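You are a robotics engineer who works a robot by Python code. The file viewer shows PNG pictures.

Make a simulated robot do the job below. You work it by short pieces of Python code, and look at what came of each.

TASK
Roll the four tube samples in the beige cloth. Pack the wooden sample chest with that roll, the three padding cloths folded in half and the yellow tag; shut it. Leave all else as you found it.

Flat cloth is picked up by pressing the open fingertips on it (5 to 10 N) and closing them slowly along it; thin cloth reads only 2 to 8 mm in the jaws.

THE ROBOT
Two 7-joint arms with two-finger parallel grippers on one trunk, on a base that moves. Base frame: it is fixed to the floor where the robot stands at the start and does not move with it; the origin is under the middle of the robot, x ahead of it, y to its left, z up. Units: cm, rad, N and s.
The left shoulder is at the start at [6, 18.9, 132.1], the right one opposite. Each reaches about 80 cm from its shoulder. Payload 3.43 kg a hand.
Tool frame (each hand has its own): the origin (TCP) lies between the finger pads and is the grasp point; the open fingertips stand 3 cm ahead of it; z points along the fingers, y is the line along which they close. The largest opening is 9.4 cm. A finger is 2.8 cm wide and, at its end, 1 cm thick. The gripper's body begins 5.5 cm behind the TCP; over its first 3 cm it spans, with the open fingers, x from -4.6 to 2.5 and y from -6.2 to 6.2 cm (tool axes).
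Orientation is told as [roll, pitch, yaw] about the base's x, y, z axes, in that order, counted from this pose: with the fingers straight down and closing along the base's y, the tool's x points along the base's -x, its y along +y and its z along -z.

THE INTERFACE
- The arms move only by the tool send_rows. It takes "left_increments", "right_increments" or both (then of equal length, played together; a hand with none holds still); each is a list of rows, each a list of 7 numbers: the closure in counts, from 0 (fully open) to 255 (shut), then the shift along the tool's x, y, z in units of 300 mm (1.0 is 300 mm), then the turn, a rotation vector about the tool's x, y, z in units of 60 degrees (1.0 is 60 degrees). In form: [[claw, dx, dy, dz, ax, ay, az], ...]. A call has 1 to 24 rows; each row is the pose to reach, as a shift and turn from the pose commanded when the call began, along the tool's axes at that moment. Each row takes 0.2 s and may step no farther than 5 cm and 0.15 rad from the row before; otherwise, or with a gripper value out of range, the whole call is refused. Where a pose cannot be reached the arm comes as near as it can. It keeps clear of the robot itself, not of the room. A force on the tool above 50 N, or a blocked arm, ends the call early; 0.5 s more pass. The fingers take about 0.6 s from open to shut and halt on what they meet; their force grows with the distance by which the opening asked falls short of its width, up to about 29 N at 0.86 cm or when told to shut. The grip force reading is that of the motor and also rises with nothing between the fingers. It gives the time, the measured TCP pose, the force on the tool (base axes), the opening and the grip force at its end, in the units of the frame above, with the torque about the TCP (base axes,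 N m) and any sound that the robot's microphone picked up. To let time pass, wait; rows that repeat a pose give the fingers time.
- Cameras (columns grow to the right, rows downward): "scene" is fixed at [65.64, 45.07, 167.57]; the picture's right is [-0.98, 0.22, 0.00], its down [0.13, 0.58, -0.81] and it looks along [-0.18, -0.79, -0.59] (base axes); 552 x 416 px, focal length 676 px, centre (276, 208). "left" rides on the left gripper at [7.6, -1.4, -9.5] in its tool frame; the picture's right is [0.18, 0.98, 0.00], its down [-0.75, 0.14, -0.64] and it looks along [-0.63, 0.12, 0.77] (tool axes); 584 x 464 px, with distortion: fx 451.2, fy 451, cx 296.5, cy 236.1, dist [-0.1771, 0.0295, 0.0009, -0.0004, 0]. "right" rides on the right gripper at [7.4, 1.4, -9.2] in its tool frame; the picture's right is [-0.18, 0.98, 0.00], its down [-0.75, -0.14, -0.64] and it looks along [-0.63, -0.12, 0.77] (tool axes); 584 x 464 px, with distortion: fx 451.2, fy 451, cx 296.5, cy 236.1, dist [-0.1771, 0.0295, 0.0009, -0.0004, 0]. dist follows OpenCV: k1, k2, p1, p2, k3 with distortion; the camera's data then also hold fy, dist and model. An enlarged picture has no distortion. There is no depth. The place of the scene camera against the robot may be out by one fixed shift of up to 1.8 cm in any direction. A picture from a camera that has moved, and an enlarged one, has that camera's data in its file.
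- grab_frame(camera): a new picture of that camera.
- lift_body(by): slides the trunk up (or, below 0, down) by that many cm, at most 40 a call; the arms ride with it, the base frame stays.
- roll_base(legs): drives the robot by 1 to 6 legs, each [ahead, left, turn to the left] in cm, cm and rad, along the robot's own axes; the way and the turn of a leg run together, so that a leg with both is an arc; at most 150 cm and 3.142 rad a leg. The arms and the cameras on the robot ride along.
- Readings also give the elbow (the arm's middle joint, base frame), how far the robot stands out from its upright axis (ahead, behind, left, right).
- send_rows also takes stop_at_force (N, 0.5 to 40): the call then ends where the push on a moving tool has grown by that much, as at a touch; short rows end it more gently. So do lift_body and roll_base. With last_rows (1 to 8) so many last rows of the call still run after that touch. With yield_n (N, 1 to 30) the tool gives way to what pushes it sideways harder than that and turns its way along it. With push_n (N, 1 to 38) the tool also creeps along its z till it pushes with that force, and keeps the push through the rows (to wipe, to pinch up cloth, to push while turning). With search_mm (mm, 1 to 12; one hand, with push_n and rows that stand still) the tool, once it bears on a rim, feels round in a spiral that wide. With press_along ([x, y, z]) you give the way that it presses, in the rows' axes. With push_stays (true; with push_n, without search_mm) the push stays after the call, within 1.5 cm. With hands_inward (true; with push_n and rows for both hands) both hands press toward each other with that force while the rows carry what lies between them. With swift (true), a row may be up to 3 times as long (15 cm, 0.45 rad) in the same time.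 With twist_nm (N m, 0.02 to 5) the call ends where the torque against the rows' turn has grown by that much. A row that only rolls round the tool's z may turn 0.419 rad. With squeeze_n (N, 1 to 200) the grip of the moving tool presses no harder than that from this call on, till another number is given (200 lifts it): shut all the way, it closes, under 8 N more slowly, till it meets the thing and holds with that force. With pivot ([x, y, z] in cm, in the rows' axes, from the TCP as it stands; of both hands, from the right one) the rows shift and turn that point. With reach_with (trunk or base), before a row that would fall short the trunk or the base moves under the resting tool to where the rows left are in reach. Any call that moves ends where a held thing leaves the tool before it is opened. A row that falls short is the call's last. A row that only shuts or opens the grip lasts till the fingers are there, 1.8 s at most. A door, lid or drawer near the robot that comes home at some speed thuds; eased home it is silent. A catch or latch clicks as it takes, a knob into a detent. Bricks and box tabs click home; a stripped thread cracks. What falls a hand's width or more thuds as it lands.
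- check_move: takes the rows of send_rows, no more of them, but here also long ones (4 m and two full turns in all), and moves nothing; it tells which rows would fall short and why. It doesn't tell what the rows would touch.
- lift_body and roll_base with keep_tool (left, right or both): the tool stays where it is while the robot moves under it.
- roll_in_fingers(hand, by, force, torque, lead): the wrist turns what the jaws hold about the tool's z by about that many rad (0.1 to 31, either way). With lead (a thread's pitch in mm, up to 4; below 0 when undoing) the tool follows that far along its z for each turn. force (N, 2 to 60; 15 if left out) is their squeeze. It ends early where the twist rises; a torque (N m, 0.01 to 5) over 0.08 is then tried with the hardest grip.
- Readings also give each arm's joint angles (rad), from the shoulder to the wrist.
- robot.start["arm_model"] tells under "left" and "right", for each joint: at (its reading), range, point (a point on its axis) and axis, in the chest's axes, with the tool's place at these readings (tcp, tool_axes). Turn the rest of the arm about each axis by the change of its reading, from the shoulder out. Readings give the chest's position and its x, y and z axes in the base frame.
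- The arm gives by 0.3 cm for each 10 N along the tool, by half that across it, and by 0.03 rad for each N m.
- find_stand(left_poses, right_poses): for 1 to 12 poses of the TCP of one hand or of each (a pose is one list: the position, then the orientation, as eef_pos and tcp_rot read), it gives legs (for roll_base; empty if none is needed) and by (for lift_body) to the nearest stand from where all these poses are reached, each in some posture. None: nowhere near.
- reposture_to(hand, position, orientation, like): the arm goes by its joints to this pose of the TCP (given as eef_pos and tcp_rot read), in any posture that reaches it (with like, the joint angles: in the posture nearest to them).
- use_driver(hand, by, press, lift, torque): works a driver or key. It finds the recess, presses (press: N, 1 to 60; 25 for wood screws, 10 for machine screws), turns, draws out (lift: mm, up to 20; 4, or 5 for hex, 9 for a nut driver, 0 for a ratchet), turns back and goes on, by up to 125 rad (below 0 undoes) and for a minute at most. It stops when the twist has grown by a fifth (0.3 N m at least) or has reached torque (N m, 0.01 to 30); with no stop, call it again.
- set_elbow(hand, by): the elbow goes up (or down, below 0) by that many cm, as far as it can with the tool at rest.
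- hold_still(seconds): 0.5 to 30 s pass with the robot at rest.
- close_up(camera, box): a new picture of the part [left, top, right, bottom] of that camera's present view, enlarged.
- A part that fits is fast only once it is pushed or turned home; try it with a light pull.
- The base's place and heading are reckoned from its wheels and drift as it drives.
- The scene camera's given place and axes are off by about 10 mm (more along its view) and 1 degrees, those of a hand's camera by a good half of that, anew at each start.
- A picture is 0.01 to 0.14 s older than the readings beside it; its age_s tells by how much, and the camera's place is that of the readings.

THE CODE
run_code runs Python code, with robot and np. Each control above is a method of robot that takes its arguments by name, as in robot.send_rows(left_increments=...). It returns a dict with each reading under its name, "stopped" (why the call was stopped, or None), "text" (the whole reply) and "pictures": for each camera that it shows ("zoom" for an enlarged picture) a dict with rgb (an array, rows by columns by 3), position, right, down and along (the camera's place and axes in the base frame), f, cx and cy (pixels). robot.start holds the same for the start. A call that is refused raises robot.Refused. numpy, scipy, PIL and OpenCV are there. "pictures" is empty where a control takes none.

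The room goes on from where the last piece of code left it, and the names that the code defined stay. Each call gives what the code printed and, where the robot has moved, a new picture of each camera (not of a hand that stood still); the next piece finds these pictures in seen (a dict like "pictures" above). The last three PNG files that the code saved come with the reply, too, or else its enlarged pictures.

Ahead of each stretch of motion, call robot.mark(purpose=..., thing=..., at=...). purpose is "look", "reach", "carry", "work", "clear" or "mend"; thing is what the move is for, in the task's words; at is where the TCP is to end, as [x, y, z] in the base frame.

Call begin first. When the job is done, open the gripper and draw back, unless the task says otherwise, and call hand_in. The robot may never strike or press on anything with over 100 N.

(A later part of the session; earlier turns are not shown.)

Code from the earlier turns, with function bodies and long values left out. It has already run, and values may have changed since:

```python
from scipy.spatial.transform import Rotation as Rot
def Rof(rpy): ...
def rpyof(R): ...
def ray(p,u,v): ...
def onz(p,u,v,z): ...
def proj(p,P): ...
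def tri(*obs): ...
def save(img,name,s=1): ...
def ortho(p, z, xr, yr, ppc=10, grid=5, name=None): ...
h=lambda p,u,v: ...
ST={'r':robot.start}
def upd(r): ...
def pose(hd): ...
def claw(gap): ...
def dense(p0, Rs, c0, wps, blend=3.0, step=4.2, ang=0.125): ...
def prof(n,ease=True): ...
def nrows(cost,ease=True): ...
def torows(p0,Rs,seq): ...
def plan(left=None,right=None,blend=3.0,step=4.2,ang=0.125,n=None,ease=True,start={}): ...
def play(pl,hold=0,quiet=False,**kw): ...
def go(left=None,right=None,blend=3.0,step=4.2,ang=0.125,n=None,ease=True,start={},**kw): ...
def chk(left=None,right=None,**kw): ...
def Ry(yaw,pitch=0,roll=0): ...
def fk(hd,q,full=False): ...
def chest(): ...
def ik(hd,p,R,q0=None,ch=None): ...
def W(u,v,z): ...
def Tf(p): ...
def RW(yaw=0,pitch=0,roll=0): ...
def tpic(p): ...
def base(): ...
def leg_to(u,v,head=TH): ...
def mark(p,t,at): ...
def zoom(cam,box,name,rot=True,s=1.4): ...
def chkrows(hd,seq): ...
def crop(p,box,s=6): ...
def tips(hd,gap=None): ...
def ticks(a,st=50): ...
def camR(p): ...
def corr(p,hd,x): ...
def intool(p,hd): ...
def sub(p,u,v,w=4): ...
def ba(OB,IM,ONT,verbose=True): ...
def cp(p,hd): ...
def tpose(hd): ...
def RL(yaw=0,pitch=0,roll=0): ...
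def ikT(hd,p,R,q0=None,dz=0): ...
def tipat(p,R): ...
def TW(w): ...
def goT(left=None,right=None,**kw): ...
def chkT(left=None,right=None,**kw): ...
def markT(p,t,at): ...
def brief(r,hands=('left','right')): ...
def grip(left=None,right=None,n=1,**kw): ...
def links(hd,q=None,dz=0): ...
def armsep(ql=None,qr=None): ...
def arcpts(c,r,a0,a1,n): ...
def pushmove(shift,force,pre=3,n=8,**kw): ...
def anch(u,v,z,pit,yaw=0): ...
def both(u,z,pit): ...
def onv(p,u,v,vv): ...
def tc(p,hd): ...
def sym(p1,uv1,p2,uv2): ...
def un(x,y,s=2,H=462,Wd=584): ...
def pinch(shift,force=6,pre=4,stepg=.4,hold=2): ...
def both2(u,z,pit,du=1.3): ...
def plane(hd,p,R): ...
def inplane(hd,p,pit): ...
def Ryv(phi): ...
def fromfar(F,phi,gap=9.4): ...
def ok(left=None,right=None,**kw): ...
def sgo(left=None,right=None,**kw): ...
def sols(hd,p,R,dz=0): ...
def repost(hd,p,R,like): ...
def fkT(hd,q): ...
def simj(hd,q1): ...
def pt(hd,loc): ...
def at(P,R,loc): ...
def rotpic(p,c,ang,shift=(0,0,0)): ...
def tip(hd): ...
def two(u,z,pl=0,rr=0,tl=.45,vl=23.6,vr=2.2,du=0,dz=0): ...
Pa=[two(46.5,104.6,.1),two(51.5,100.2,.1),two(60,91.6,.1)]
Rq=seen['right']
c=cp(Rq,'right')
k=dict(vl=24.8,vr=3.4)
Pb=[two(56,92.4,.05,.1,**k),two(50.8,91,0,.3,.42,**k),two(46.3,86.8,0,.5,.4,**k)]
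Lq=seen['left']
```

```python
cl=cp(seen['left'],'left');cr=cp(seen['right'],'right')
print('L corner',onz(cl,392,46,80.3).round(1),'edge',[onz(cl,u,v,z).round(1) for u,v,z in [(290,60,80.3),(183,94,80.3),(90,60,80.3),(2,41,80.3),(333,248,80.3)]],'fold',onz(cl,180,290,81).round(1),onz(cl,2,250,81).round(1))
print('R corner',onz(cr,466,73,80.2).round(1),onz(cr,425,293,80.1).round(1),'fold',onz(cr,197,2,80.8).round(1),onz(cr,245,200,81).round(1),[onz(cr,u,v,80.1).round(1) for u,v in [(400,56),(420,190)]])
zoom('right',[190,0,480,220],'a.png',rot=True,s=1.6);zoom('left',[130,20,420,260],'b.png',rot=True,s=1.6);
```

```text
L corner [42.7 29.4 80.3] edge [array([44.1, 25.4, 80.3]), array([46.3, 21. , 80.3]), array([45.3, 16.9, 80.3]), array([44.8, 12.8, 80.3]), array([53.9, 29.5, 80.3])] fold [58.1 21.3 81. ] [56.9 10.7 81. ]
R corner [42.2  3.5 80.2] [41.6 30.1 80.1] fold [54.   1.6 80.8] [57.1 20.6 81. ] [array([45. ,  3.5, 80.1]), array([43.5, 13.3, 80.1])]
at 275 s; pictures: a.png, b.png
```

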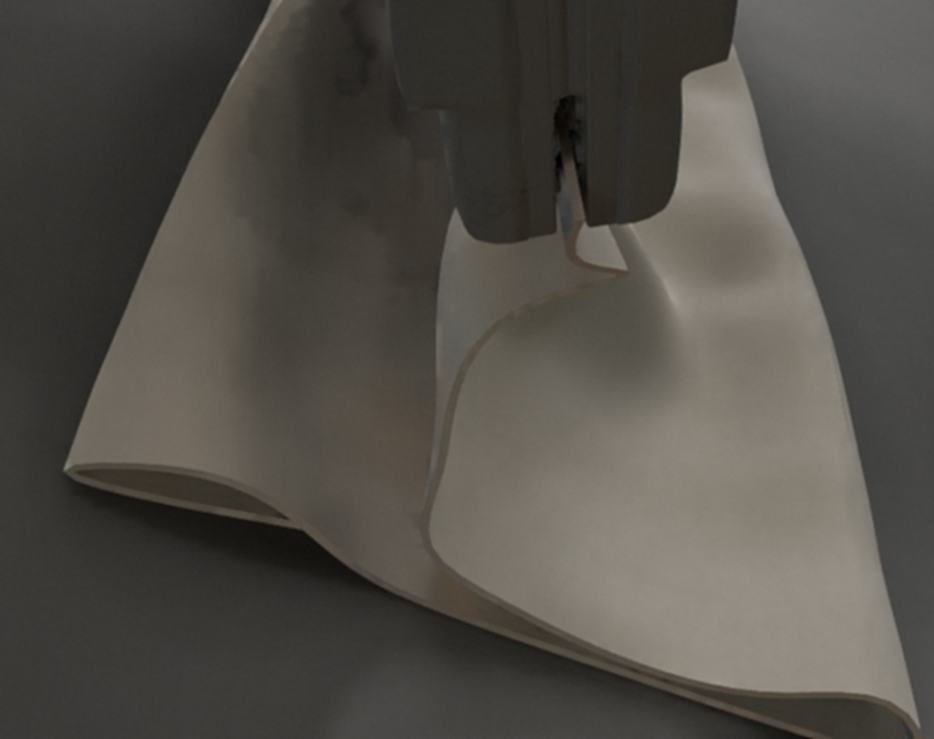

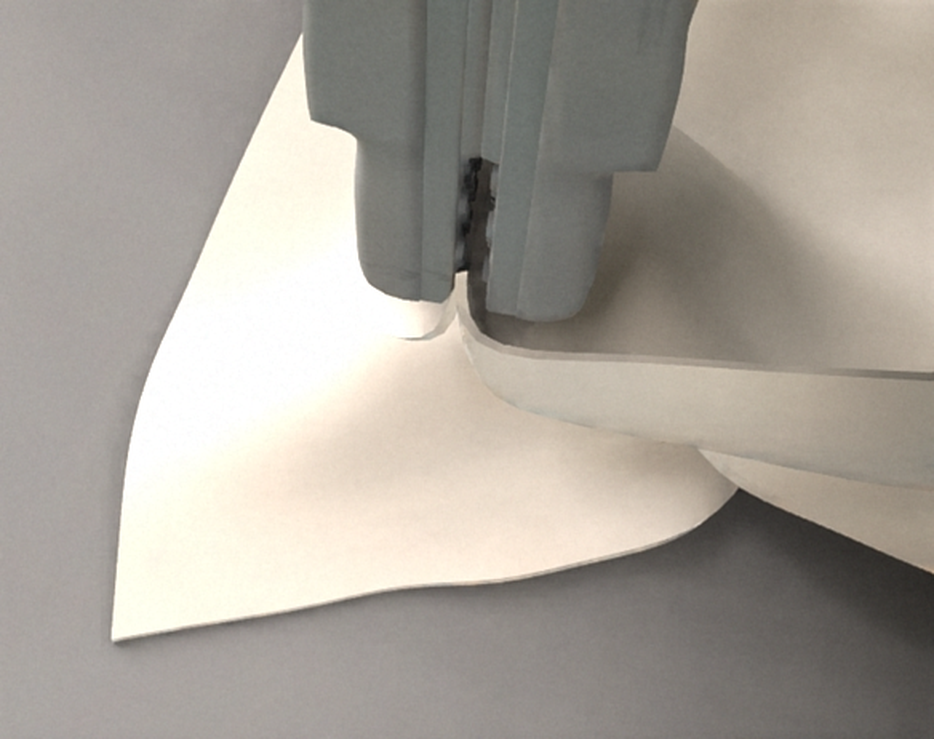

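```python
k=dict(vl=24.4,vr=3.0)
Pa=[two(46,100,.05,.25,**k),two(41,116,.1,0,**k)]
markT('mend','white padding cloth',Pa[-1][0][0])
r=sgo([x[0] for x in Pa],[x[1] for x in Pa],step=3.2,blend=3);print(armsep())
r=upd(robot.hold_still(seconds=.8))
Lq=robot.grab_frame(camera='left')['pictures']['left'];zq=zoom('left',[0,0,380,230],'a.png',rot=True,s=1.8);
```

```text
t 278.7 stopped: None
  left T [ 41.03  24.42 118.95] [-0.002  0.089 -0.001] F [-0.2 -1.   0. ] gap 0.2 g 29.0 q [-0.09  0.06  0.12  2.47  0.01  0.58  0.06]
  right T [ 40.91   1.74 118.69] [ 0.002 -0.448  1.568] F [-0.3  2.5  0.3] gap 0.2 g 29.1 q [-0.2   0.02  0.25  2.49 -2.1  -0.51  0.83]
(np.float64(22.7), array([ 41.,  24., 119.]), array([ 41.,   2., 119.]))
at 280 s; pictures: scene, right, left, a.png
```

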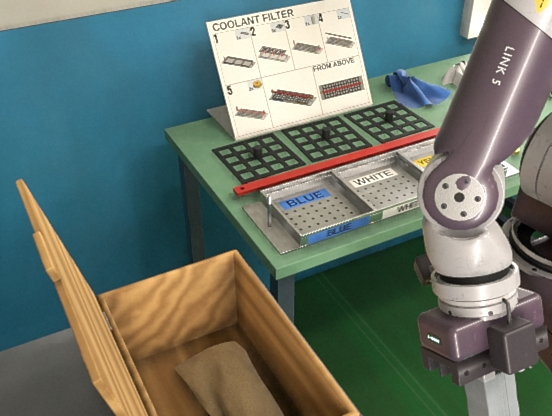

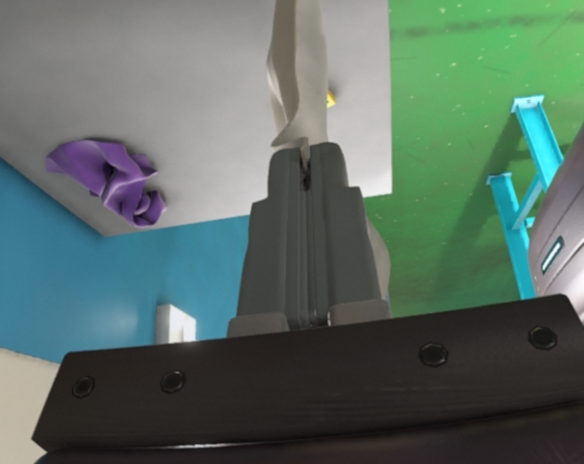

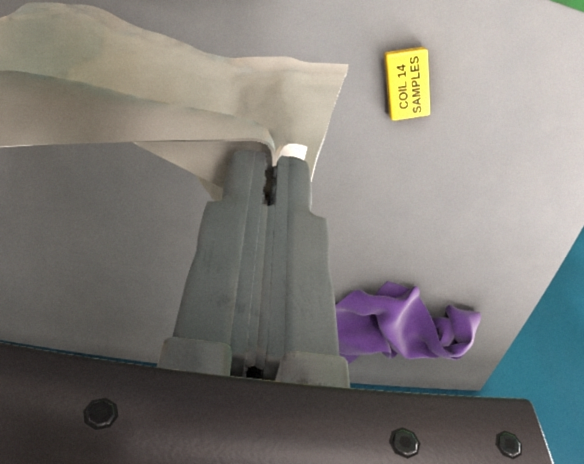

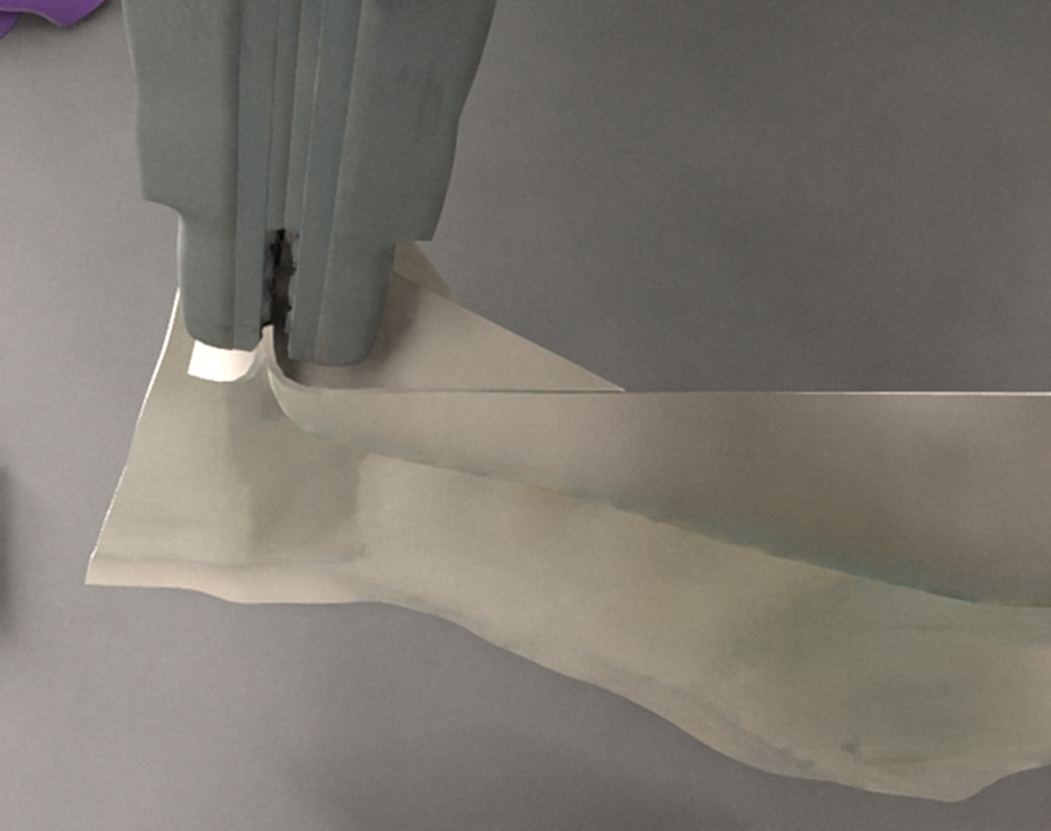

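```python
Pa=[two(43,112.5,.1,0,**k),two(49.5,108.5,.1,0,**k),two(54,104,.1,0,**k),two(63.5,94.5,.1,0,**k)]
markT('work','white padding cloth',Pa[-1][0][0])
r=sgo([x[0] for x in Pa],[x[1] for x in Pa],step=1.8,blend=2)
```

```text
t 284.1 stopped: None
  left T [63.79 24.42 97.38] [0.002 0.101 0.   ] F [ 0.1 -0.9  0.4] gap 0.2 g 29.1 q [-0.05  1.09  0.1   1.47  0.    0.58  0.04]
  right T [63.74  1.71 97.27] [-0.009 -0.454  1.573] F [-0.5  2.4  0.4] gap 0.2 g 29.5 q [-0.09  1.04  0.22  1.48 -2.16 -0.55  0.78]
at 284 s; pictures: scene, right, left
```

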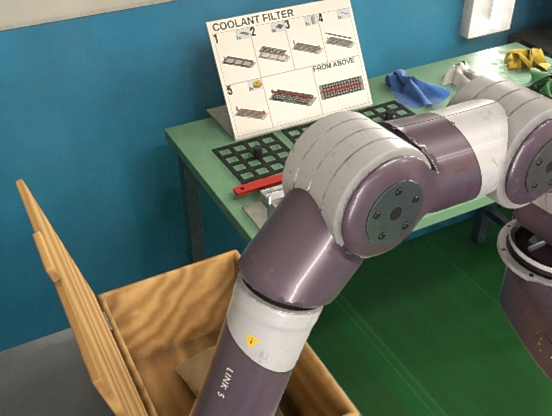

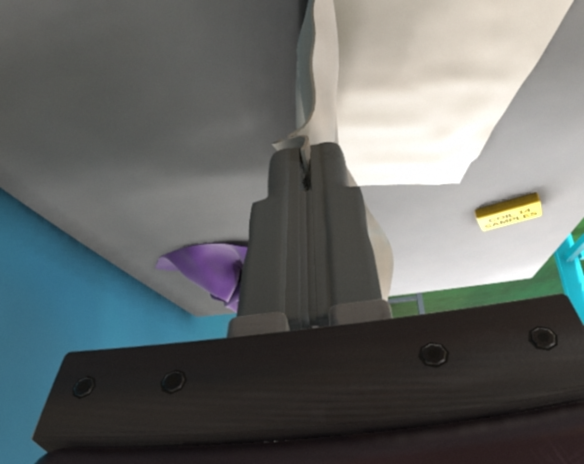

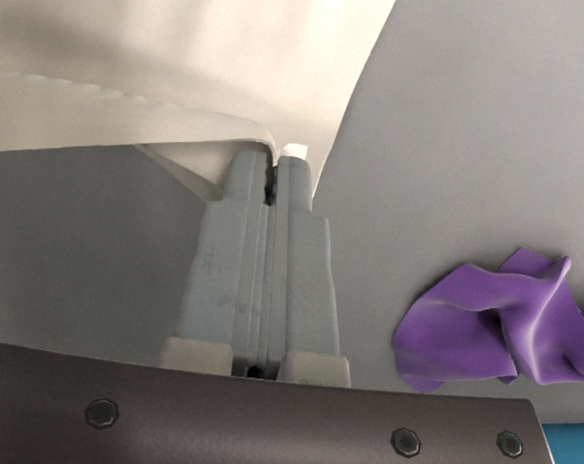

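```python
Rq=seen['right'];c=cp(Rq,'right');print([onz(c,u,v,80.1).round(1) for u,v in [(459,184),(495,130),(535,65),(576,2),(360,186)]])
print([onz(cp(seen['left'],'left'),u,v,80.3).round(1) for u,v in [(395,2),(360,85)]])
zoom('right',[330,0,584,200],'a.png',rot=True,s=1.6);
```

```text
[array([50.3, 32.7, 80.1]), array([48.5, 23.4, 80.1]), array([47. , 15.4, 80.1]), array([45.7,  9.5, 80.1]), array([61. , 30.1, 80.1])]
[array([57.8, 30.5, 80.3]), array([63. , 29.7, 80.3])]
at 284 s; pictures: a.png
```

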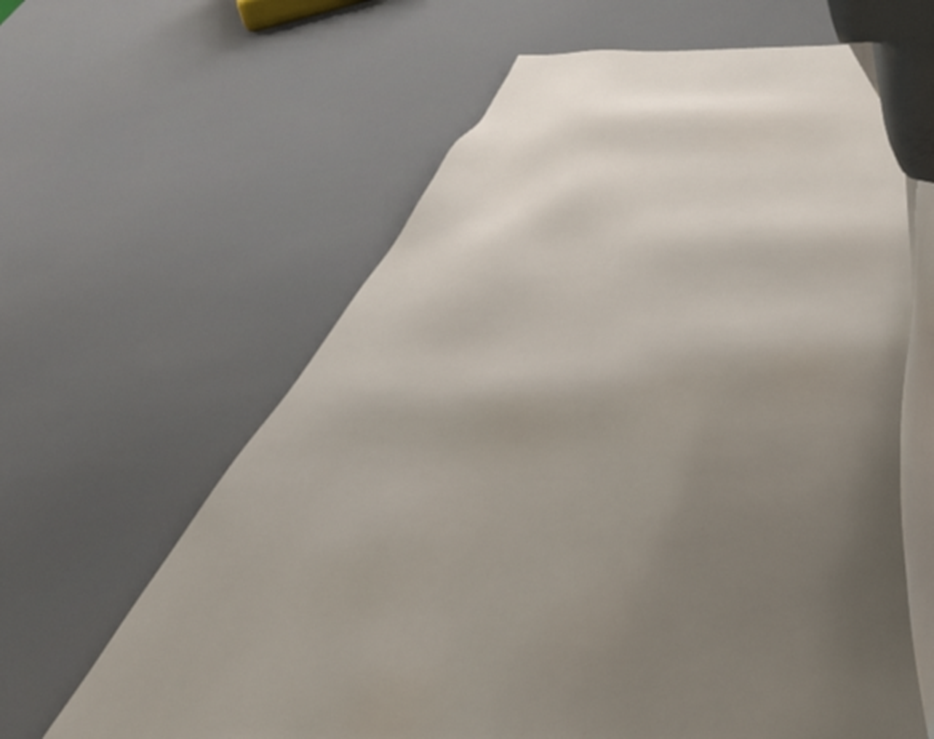

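```python
def two2(pl_,pr_,yaw,pl=0,rr=0,tl=.45):
    Z=Rot.from_euler('z',yaw).as_matrix();Rl=Z@RL(0,pl);Rr_=Z@Ryv(-rr)@RL(np.pi/2,-tl)
    return (tipat(pl_,Rl),Rl,0),(tipat(pr_,Rr_),Rr_,0)
Pb=[two2([61.5,25.6,93.6],[59,4.4,94.6],-.1,.05,.1),two2([57,26.8,91.5],[53.2,5.8,92.8],-.17,0,.3,.42),two2([53.3,27.8,86.8],[48.6,6.9,87.6],-.2,0,.5,.4)]
print([np.linalg.norm(tipat(x[0][0],-x[0][1])-tipat(x[1][0],-x[1][1])).round(1) for x in Pb])
r=sgo([x[0] for x in Pb],[x[1] for x in Pb],step=1.8,blend=2);print(armsep())
```

```text
[np.float64(21.4), np.float64(21.4), np.float64(21.4)]
t 287.3 stopped: None
  left T [53.25 27.81 89.77] [-0.002  0.002 -0.204] F [-0.1  0.2  0.3] gap 0.2 g 28.6 q [ 0.04  1.06  0.33  1.76 -0.03 -0.01 -0.22]
  right T [46.96  6.03 90.14] [-0.527 -0.346  1.571] F [-0.2  1.   1.2] gap 0.2 g 29.2 q [-0.61  0.52  1.49  1.29  0.07 -0.78 -0.93]
(np.float64(22.6), array([53., 28., 90.]), array([47.,  6., 90.]))
at 287 s; pictures: scene, right, left
```

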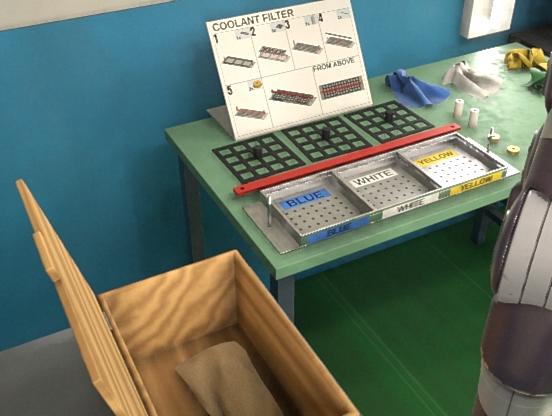

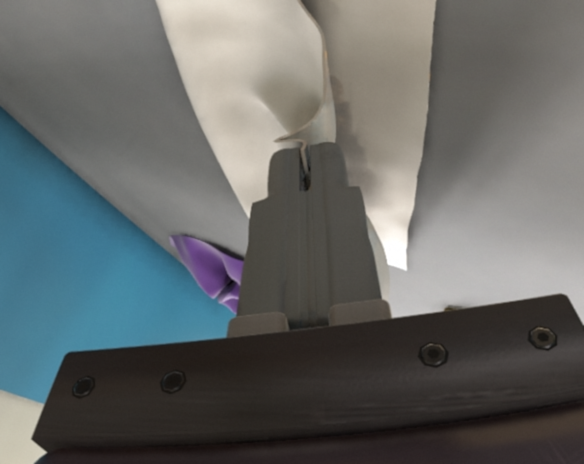

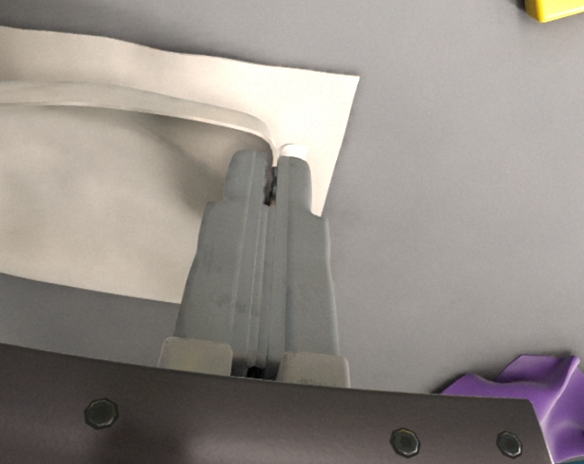

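```python
cl=cp(seen['left'],'left');cr=cp(seen['right'],'right')
print('L corner',onz(cl,359,76,80.3).round(1),'edge',[onz(cl,u,v,80.3).round(1) for u,v in [(200,57),(2,25),(322,212)]],'fold',onz(cl,180,303,81).round(1),onz(cl,2,272,81).round(1))
print('R',[onz(cr,u,v,80.1).round(1) for u,v in [(407,270),(426,130),(436,2)]],'fold',onz(cr,156,2,80.8).round(1),onz(cr,245,210,81).round(1))
zoom('right',[190,0,480,220],'a.png',rot=True,s=1.6);
```

```text
L corner [51.9 31.6 80.3] edge [array([50.9, 25. , 80.3]), array([48.7, 16.5, 80.3]), array([59.1, 30.1, 80.3])] fold [65.2 21.7 81. ] [62.5 10.9 81. ]
R [array([50.9, 31.5, 80.1]), array([47. , 12.7, 80.1]), array([45.6,  5.3, 80.1])] fold [59.1  3.8 80.8] [64.6 24.8 81. ]
at 287 s; pictures: a.png
```

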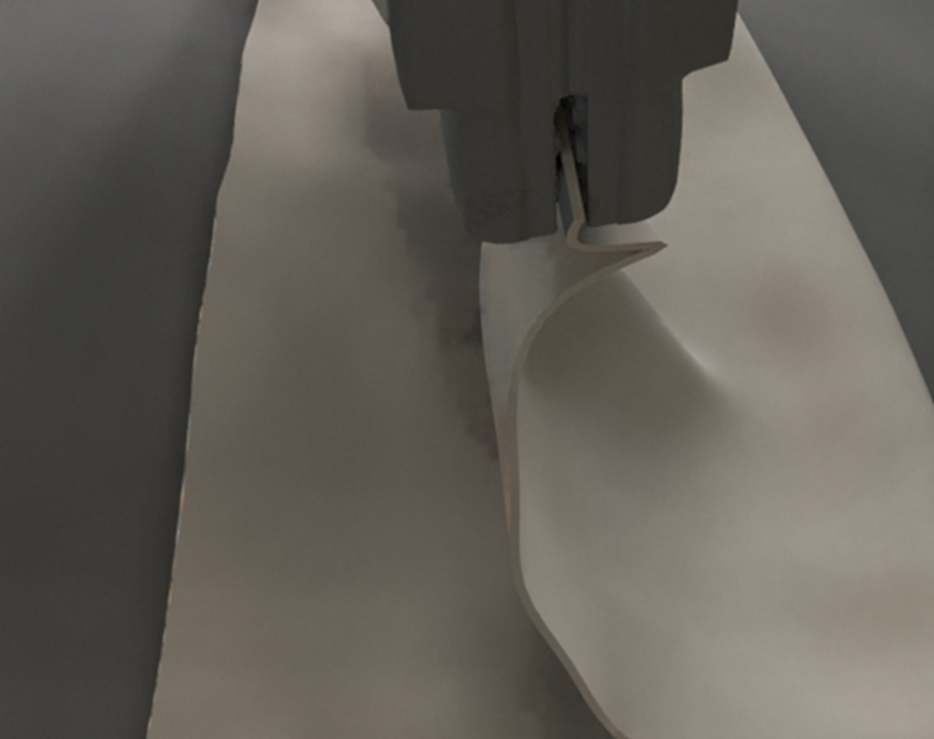

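```python
Pc=[two2([52.7,27.3,83.5],[47.4,6.4,84.2],-.21,0,.6,.33),two2([52.5,27.2,81.0],[46.8,6.3,81.5],-.21,0,.65,.28)]
r=sgo([x[0] for x in Pc],[x[1] for x in Pc],step=1.6,blend=1)
r=grip(3.2,2.4)
markT('clear','white padding cloth',[50,24,91])
p,Rl=tpose('left');q,Rq_=tpose('right')
r=sgo([(p+[0,0,3],Rl,3.2),([48.5,24.5,92],RL(-.21),3.2)],[(q-3*Rq_[:,2],Rq_,2.4),(q-5*Rq_[:,2]+[0,0,4],Rq_,3.2)],step=2.5,blend=1.5)
```

```text
t 289.0 stopped: None
  left T [52.59 27.28 84.02] [-0.002  0.002 -0.204] F [-0.1  0.5  1. ] gap 0.2 g 29.2 q [ 0.02  1.23  0.33  1.64 -0.02 -0.06 -0.22]
  right T [44.87  5.88 83.8 ] [-0.67  -0.227  1.533] F [-0.2  1.   1.4] gap 0.2 g 28.7 q [-0.87  0.91  1.4   1.09  0.51 -0.92 -1.02]
t 290.5 stopped: None
  left T [52.56 27.13 84.03] [-0.002  0.002 -0.204] F [-0.   0.2  0.3] gap 3.23 g 0.1 q [ 0.02  1.23  0.33  1.64 -0.02 -0.06 -0.21]
  right T [44.91  5.87 83.84] [-0.668 -0.225  1.524] F [-0.4  1.3  2.3] gap 2.38 g 0.0 q [-0.88  0.9   1.4   1.1   0.52 -0.92 -1.02]
CHECK: right hand would fall short: row 4, 5, 6 (row 4: the arm would meet the robot's body; short by 1.8 cm and 0.0 rad; the last pose is in reach with the trunk moved by -20.0 cm; with reach_with the robot looks for a place from which the rows are in reach)
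Traceback (most recent call last):
  File "code135", line 7, in <module>
    r=sgo([(p+[0,0,3],Rl,3.2),([48.5,24.5,92],RL(-.21),3.2)],[(q-3*Rq_[:,2],Rq_,2.4),(q-5*Rq_[:,2]+[0,0,4],Rq_,3.2)],step=2.5,blend=1.5)
  File "code111", line 11, in sgo
    if not ok(left,right,**kw): raise RuntimeError('not in reach')
                                ^^^^^^^^^^^^^^^^^^^^^^^^^^^^^^^^^^
RuntimeError: not in reach
at 291 s; pictures: scene, right, left
```

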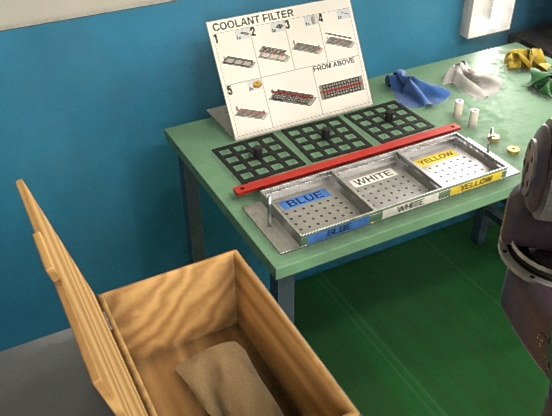

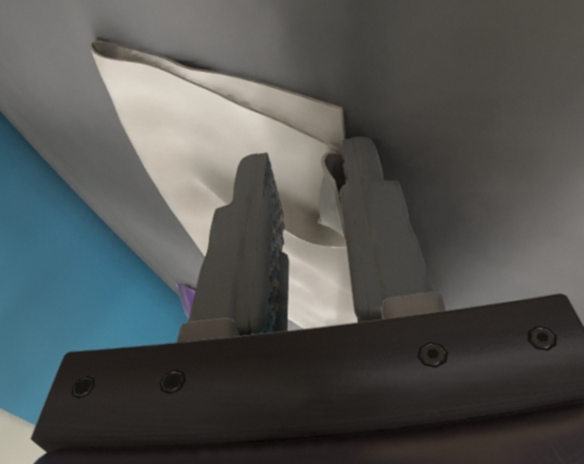

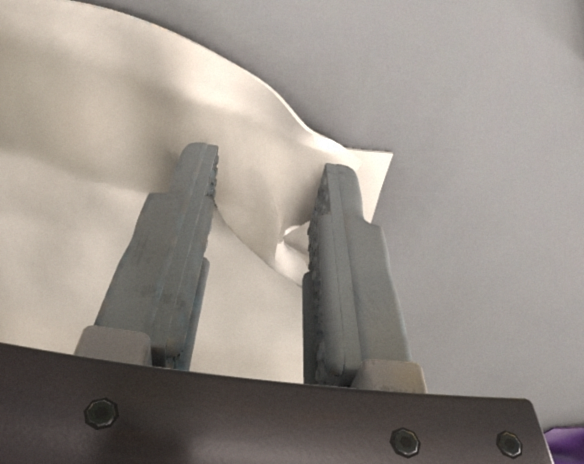

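```python
Z=Rot.from_euler('z',-.21).as_matrix()
r=sgo([(p+[0,0,3],Rl,3.2),([48.5,24.5,94],RL(-.21),3.2)],[(q+[-.8,0,2.5],Rq_,2.4),([46,3,94],Z@Ryv(-.3)@RL(np.pi/2,-.2),3.2)],step=2.5,blend=1.5)
zoom('left',[0,0,460,330],'a.png',rot=True,s=1.8);zoom('right',[100,0,500,300],'b.png',rot=True,s=1.8);
```

```text
t 292.5 stopped: None
  left T [48.42 24.51 94.06] [-0.002  0.    -0.212] F [-0.1  0.   0.2] gap 3.23 g 0.0 q [-0.07  0.85  0.44  1.97 -0.02 -0.12 -0.14]
  right T [45.9   3.05 93.92] [-0.307 -0.187  1.425] F [-0.4  0.5  0.7] gap 3.23 g 0.0 q [-0.55  0.42  1.2   1.64  0.13 -0.48 -0.96]
at 293 s; pictures: scene, right, left, a.png, b.png
```

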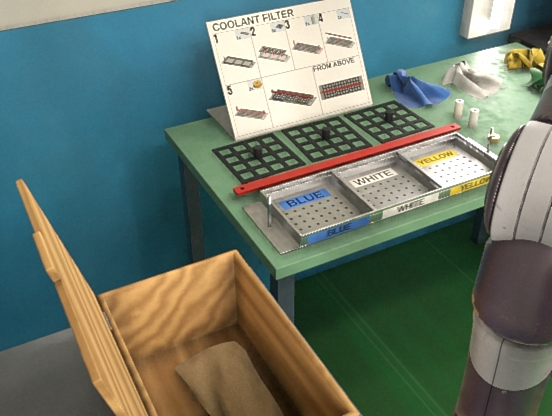

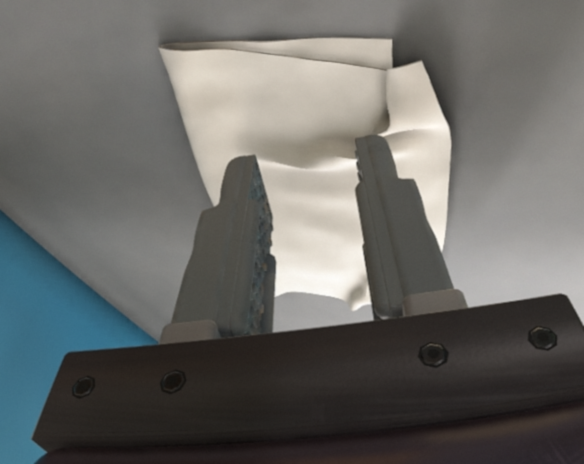

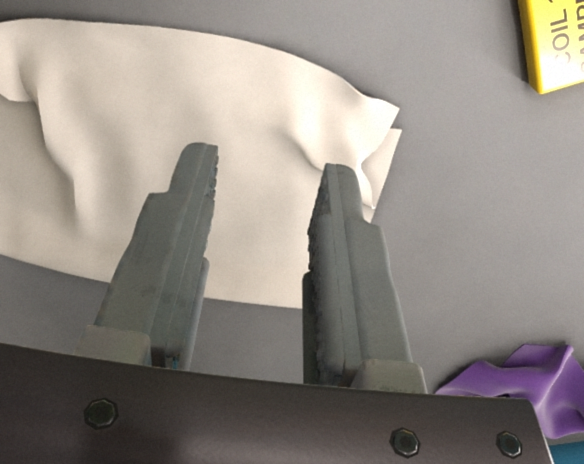

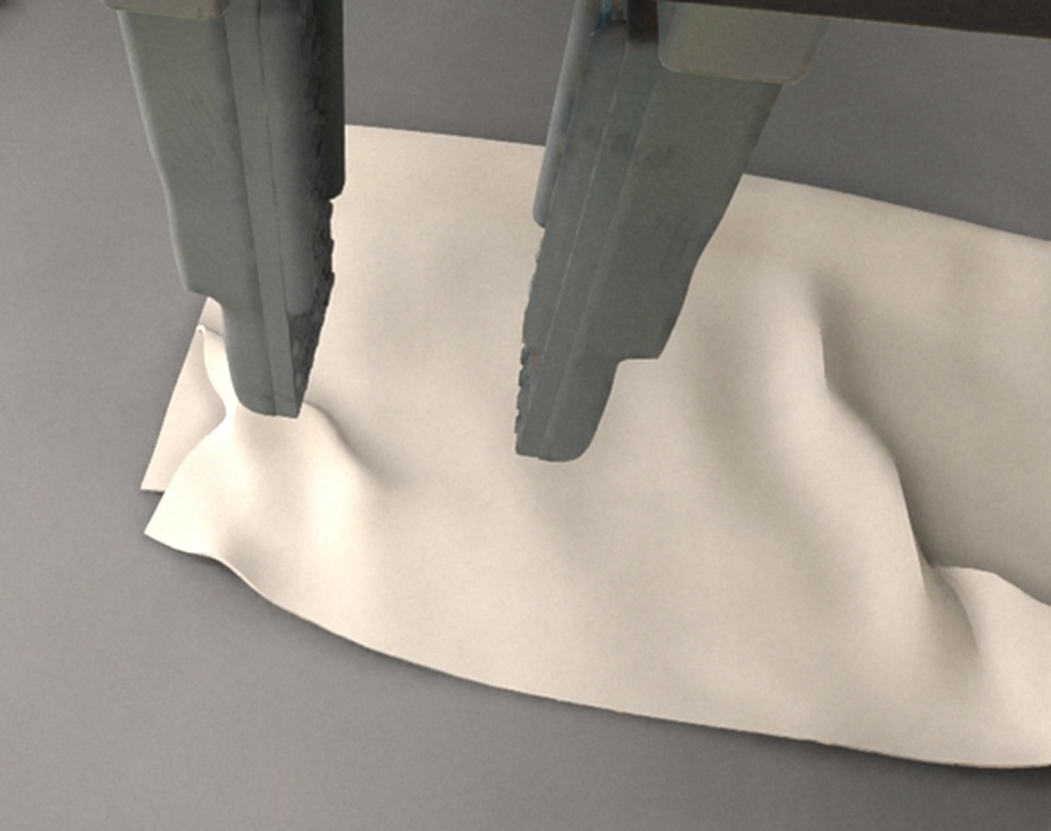

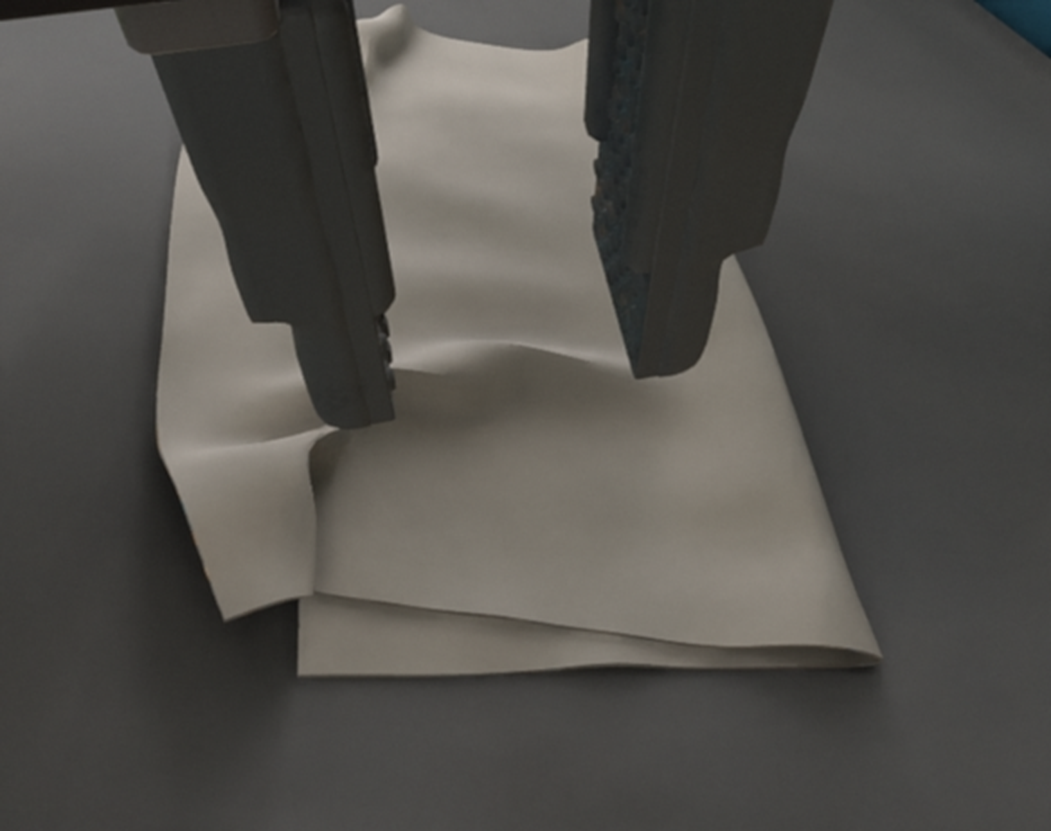

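```python
import inspect
pl_=robot.grab_frame(camera='left')['pictures']['left']
pr_=robot.grab_frame(camera='right')['pictures']['right']
ps_=robot.grab_frame(camera='scene')['pictures']['scene']
save(pl_['rgb'][::-1,::-1],'a.png',1.4);save(pr_['rgb'][::-1,::-1],'b.png',1.4);save(ps_['rgb'],'c.png',1.6)
```

```text
at 293 s; pictures: a.png, b.png, c.png
```

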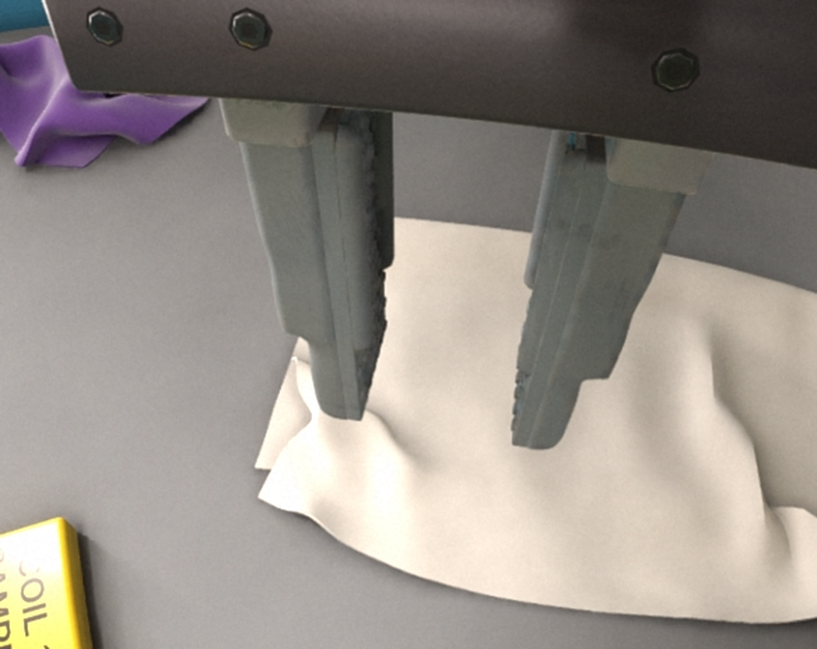

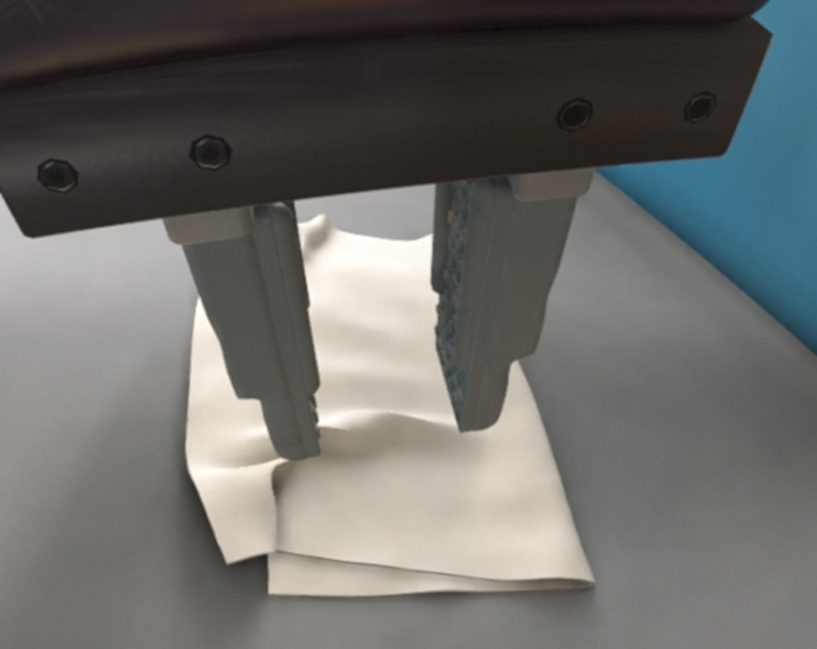

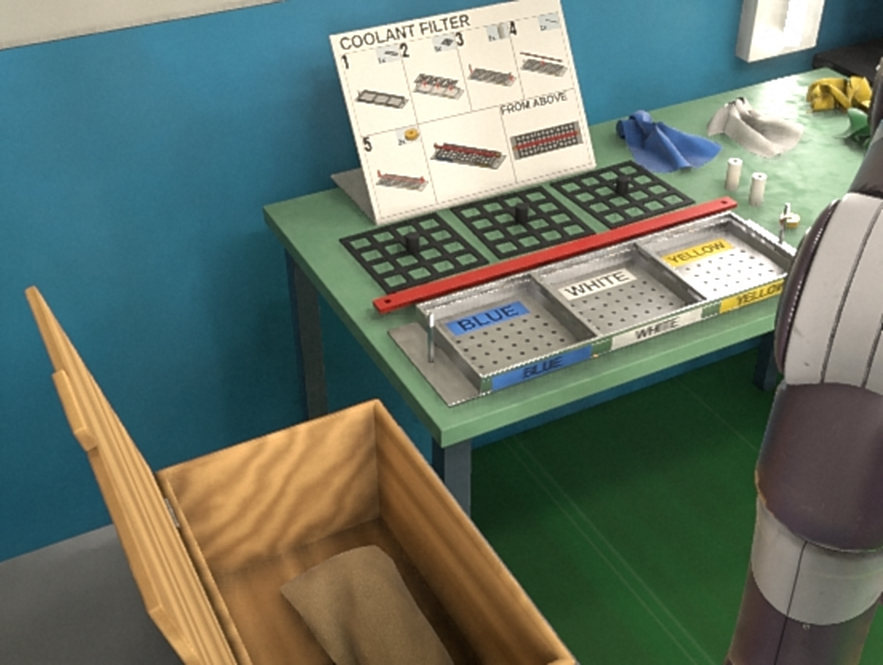

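```python
cl=cp(pl_,'left');cr=cp(pr_,'right')
a=ortho(cl,80.3,(35,75),(-5,45),14,5);b=ortho(cr,80.1,(35,75),(-5,45),14,5)
save(np.hstack([a,b]),'a.png')
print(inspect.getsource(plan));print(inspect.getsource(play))
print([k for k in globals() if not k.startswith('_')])
```

```text
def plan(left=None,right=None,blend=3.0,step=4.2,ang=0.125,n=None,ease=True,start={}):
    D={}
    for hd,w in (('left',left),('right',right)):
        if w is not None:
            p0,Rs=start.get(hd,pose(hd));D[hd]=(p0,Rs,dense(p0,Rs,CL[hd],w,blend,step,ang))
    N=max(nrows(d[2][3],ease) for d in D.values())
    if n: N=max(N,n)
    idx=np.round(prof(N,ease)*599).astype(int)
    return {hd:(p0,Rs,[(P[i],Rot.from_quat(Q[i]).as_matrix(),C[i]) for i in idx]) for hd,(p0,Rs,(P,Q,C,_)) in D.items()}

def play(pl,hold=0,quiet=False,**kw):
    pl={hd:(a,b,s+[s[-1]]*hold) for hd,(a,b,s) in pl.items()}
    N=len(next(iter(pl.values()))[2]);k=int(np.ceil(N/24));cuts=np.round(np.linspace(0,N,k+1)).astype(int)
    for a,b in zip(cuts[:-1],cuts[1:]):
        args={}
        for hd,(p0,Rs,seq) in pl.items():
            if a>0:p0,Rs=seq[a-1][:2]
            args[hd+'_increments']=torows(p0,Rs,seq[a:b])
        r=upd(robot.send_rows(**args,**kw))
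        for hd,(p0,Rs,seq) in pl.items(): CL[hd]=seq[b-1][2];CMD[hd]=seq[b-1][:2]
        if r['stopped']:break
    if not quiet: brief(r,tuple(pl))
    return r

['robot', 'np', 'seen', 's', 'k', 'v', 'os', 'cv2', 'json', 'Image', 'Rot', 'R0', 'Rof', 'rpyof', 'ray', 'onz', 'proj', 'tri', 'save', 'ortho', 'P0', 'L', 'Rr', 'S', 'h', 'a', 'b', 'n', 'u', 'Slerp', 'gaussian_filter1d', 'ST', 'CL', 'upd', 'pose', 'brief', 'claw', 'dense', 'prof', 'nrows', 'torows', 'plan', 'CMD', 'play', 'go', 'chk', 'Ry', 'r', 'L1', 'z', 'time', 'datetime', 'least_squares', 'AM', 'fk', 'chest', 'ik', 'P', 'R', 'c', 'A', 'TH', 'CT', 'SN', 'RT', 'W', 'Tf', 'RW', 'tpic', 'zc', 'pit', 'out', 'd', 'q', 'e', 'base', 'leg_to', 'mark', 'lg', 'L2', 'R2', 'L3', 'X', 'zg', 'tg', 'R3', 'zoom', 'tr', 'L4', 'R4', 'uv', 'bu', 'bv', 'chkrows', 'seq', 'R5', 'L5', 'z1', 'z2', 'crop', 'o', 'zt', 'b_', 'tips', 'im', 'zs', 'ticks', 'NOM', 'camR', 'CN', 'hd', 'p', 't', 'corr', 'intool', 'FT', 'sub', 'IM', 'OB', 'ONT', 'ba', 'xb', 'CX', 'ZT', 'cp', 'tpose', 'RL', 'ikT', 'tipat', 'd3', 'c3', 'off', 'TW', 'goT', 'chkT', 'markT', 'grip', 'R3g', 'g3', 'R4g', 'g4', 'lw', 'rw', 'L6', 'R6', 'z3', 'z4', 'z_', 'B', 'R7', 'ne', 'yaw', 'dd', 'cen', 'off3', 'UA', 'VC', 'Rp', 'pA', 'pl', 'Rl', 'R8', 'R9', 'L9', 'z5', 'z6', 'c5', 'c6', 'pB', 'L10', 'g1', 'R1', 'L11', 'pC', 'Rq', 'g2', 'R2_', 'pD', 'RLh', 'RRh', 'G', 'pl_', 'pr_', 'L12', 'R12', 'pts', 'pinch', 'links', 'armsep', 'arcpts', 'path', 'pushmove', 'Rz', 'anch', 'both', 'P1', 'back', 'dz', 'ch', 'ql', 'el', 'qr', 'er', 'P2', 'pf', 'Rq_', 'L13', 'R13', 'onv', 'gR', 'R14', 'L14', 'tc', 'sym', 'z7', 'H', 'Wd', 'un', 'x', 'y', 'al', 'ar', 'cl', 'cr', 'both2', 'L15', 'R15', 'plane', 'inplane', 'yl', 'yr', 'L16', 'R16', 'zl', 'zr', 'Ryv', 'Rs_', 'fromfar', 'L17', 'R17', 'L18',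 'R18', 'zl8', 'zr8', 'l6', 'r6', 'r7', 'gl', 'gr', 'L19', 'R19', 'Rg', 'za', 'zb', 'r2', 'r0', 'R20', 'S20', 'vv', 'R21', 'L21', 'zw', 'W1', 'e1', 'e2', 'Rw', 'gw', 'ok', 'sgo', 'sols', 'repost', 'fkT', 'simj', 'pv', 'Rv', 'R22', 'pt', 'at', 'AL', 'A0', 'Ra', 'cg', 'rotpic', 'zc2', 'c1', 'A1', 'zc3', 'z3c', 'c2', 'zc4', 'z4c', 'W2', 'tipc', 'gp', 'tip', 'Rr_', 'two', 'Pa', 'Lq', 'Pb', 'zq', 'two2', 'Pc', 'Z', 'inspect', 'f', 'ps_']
at 293 s; pictures: a.png
```

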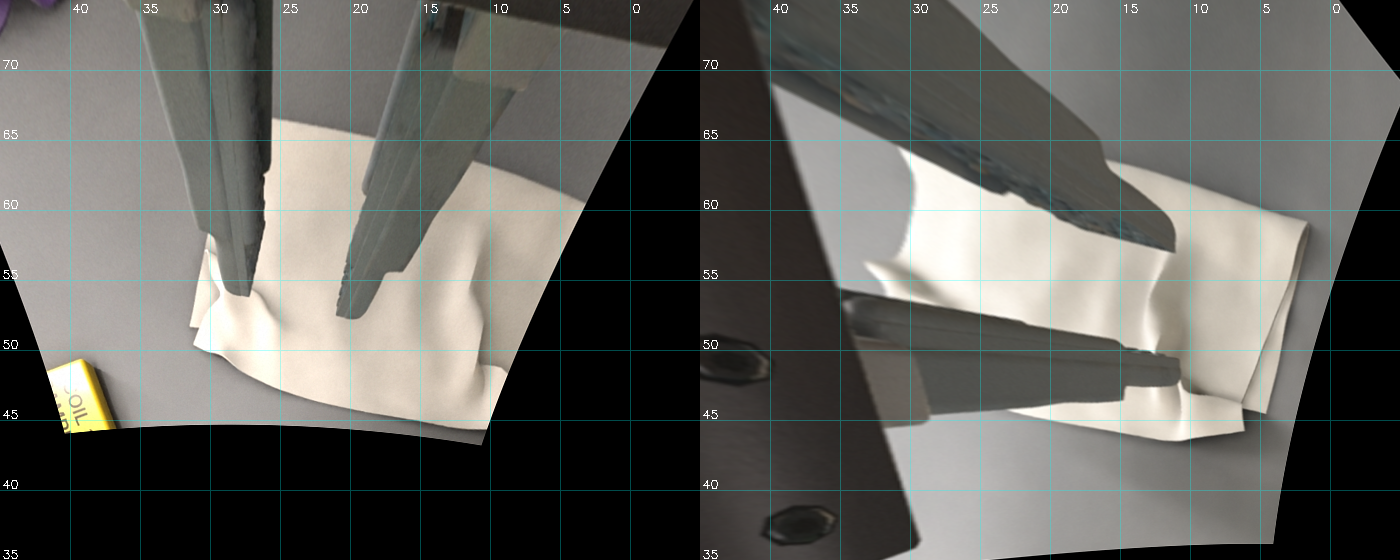

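```python
yw=-0.25;e=np.array([-np.sin(yw),np.cos(yw),0]);nn=np.array([np.cos(yw),np.sin(yw),0])
cm=np.array([63.9,15.8,0])-1.8*nn
gl=cm+9.8*e+[-0.3,0,83.7];gr=cm-9.8*e+[-0.8,0,83.5]
print(gl,gr,base(),chest()[0])
for pit in (0,-.15):
  for hd,g in (('left',gl),('right',gr)):
    q,er=ikT(hd,g,RL(yw,pit),ST['r'][hd+'_joint angles']);print(pit,hd,q.round(2),round(er,3))
Rg=RL(yw,0)
lw=[(gl+[-3,0,5],Rg,2.8),(gl,Rg,2.8)];rw=[(gr+[-3,0,6],Rg,2.8),(gr,Rg,2.8)]
chkT(lw,rw)
print(robot.start['arm_model']['right'])
```

```text
[64.281 25.741 83.7  ] [58.931  6.75  83.5  ] [11.51  10.99   0.262] [ 11.77  10.72 130.24]
0 left [-0.02  1.46  0.13  1.19 -0.    0.36 -0.24] 0.0
0 right [-0.43  1.25  0.59  0.91  0.    0.39  0.69] 0.0
-0.15 left [-0.    1.33  0.33  1.21  0.29  0.13 -0.54] 0.0
-0.15 right [-0.48  1.44  0.09  1.41  2.29 -0.13 -1.56] 0.001
17 right hand would fall short: row 14, 15, 16, 17 (row 14: joint 5 at its end (1 is at the shoulder); short by 0.7 cm and 0.087 rad; another posture of the arm reaches the last pose; with reach_with the robot looks for a place from which the rows are in reach)
{'at': [0.18326, 0.0007, 0.06283, 2.16718, -0.00297, 0.91682, -0.18518], 'range': [[-2.25147, 2.25147], [-0.31416, 2.70526], [-0.45379, 1.65806], [0.03491, 2.56563], [-2.86234, 2.86234], [-2.00713, 0.95993], [-3.00197, 3.00197]], 'point': [[5.9, -18.83, -9.95], [5.89, -18.82, 0.05], [5.88, -18.82, 15.93], [10.27, -19.63, 31.56], [19.08, -21.26, 29.0], [33.38, -23.91, 17.74], [33.34, -23.93, 10.74]], 'axis': [[0.0008, -0.0005, -1.0], [0.1823, 0.9833, -0.0003], [0.1823, 0.9833, -0.0003], [0.1823, 0.9833, -0.0003], [0.7773, -0.1443, -0.6123], [0.1804, 0.9836, -0.0027], [-0.0055, -0.0017, -1.0]], 'slides': [False, False, False, False, False, False, False], 'tcp': [33.27, -23.95, -2.76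], 'tool_axes': [[-1.0, -0.0038, 0.0055], [-0.0038, 1.0, -0.0017], [-0.0055, -0.0017, -1.0]]}
at 293 s; pictures: scene
```

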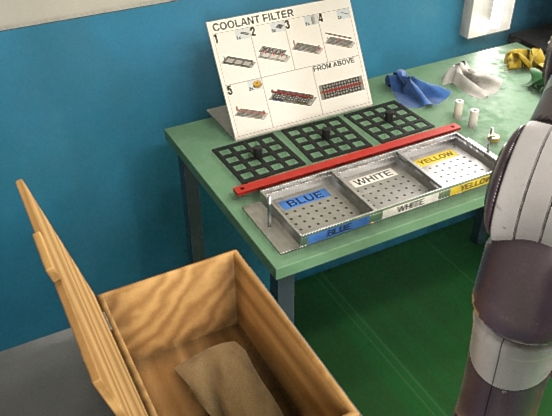

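```python
lw=[(gl+[-3,0,5],Rg,2.8),(gl+[0,0,.6],Rg,2.8)]
rw=[([47.5,3.8,93.5],RL(.9,0),2.8),(gr+[-3,-.5,5],RL(yw,0),2.8),(gr+[0,0,.6],Rg,2.8)]
chkT(lw,rw)
for p in ([47.5,3.8,93.5],gr+[-3,-.5,5]):
    print(ikT('right',p,RL(.9,0),ST['r']['right_joint angles'])[0].round(2))
ql=ikT('left',gl,Rg,ST['r']['left_joint angles'])[0];qr=ikT('right',gr,Rg,[-0.43,1.25,0.59,0.91,0,0.39,0.69])[0];print(armsep(ql,qr))
```

```text
17 every row is in reach
[-0.5   0.58  0.97  1.48  0.    0.12 -0.39]
[-0.45  0.96  0.75  1.11  0.    0.31 -0.44]
(np.float64(19.7), array([ 64.,  26., 106.]), array([ 59.,   7., 104.]))
at 293 s; pictures: scene
```

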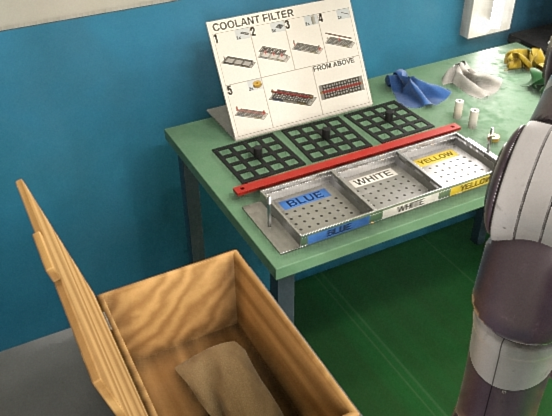

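```python
markT('reach','folded white padding cloth',gl)
lw=[(gl+[-3,0,5.5],Rg,2.8),(gl+[0,0,1.6],Rg,2.8)]
rw=[([47.5,3.8,93.5],RL(.9,0),2.8),(gr+[-3,-.5,5.5],RL(yw,0),2.8),(gr+[0,0,1.6],Rg,2.8)]
r=sgo(lw,rw)
Lp=robot.grab_frame(camera='left')['pictures']['left'];Rp_=robot.grab_frame(camera='right')['pictures']['right']
a=ortho(cp(Lp,'left'),80.5,(50,75),(-5,40),14,5);b=ortho(cp(Rp_,'right'),80.3,(50,75),(-5,40),14,5)
save(np.hstack([a,b]),'a.png')
```

```text
t 296.5 stopped: None
  left T [64.37 25.79 85.3 ] [ 0.002 -0.002 -0.247] F [0.  0.1 0.2] gap 2.92 g 0.1 q [-0.02  1.45  0.08  1.27 -0.01  0.34 -0.23]
  right T [58.99  6.75 85.16] [ 0.002  0.001 -0.247] F [-0.1 -0.1  0.5] gap 2.92 g 0.1 q [-0.43  1.68 -0.42  1.6   0.01  0.27  0.68]
at 296 s; pictures: scene, right, left, a.png
```

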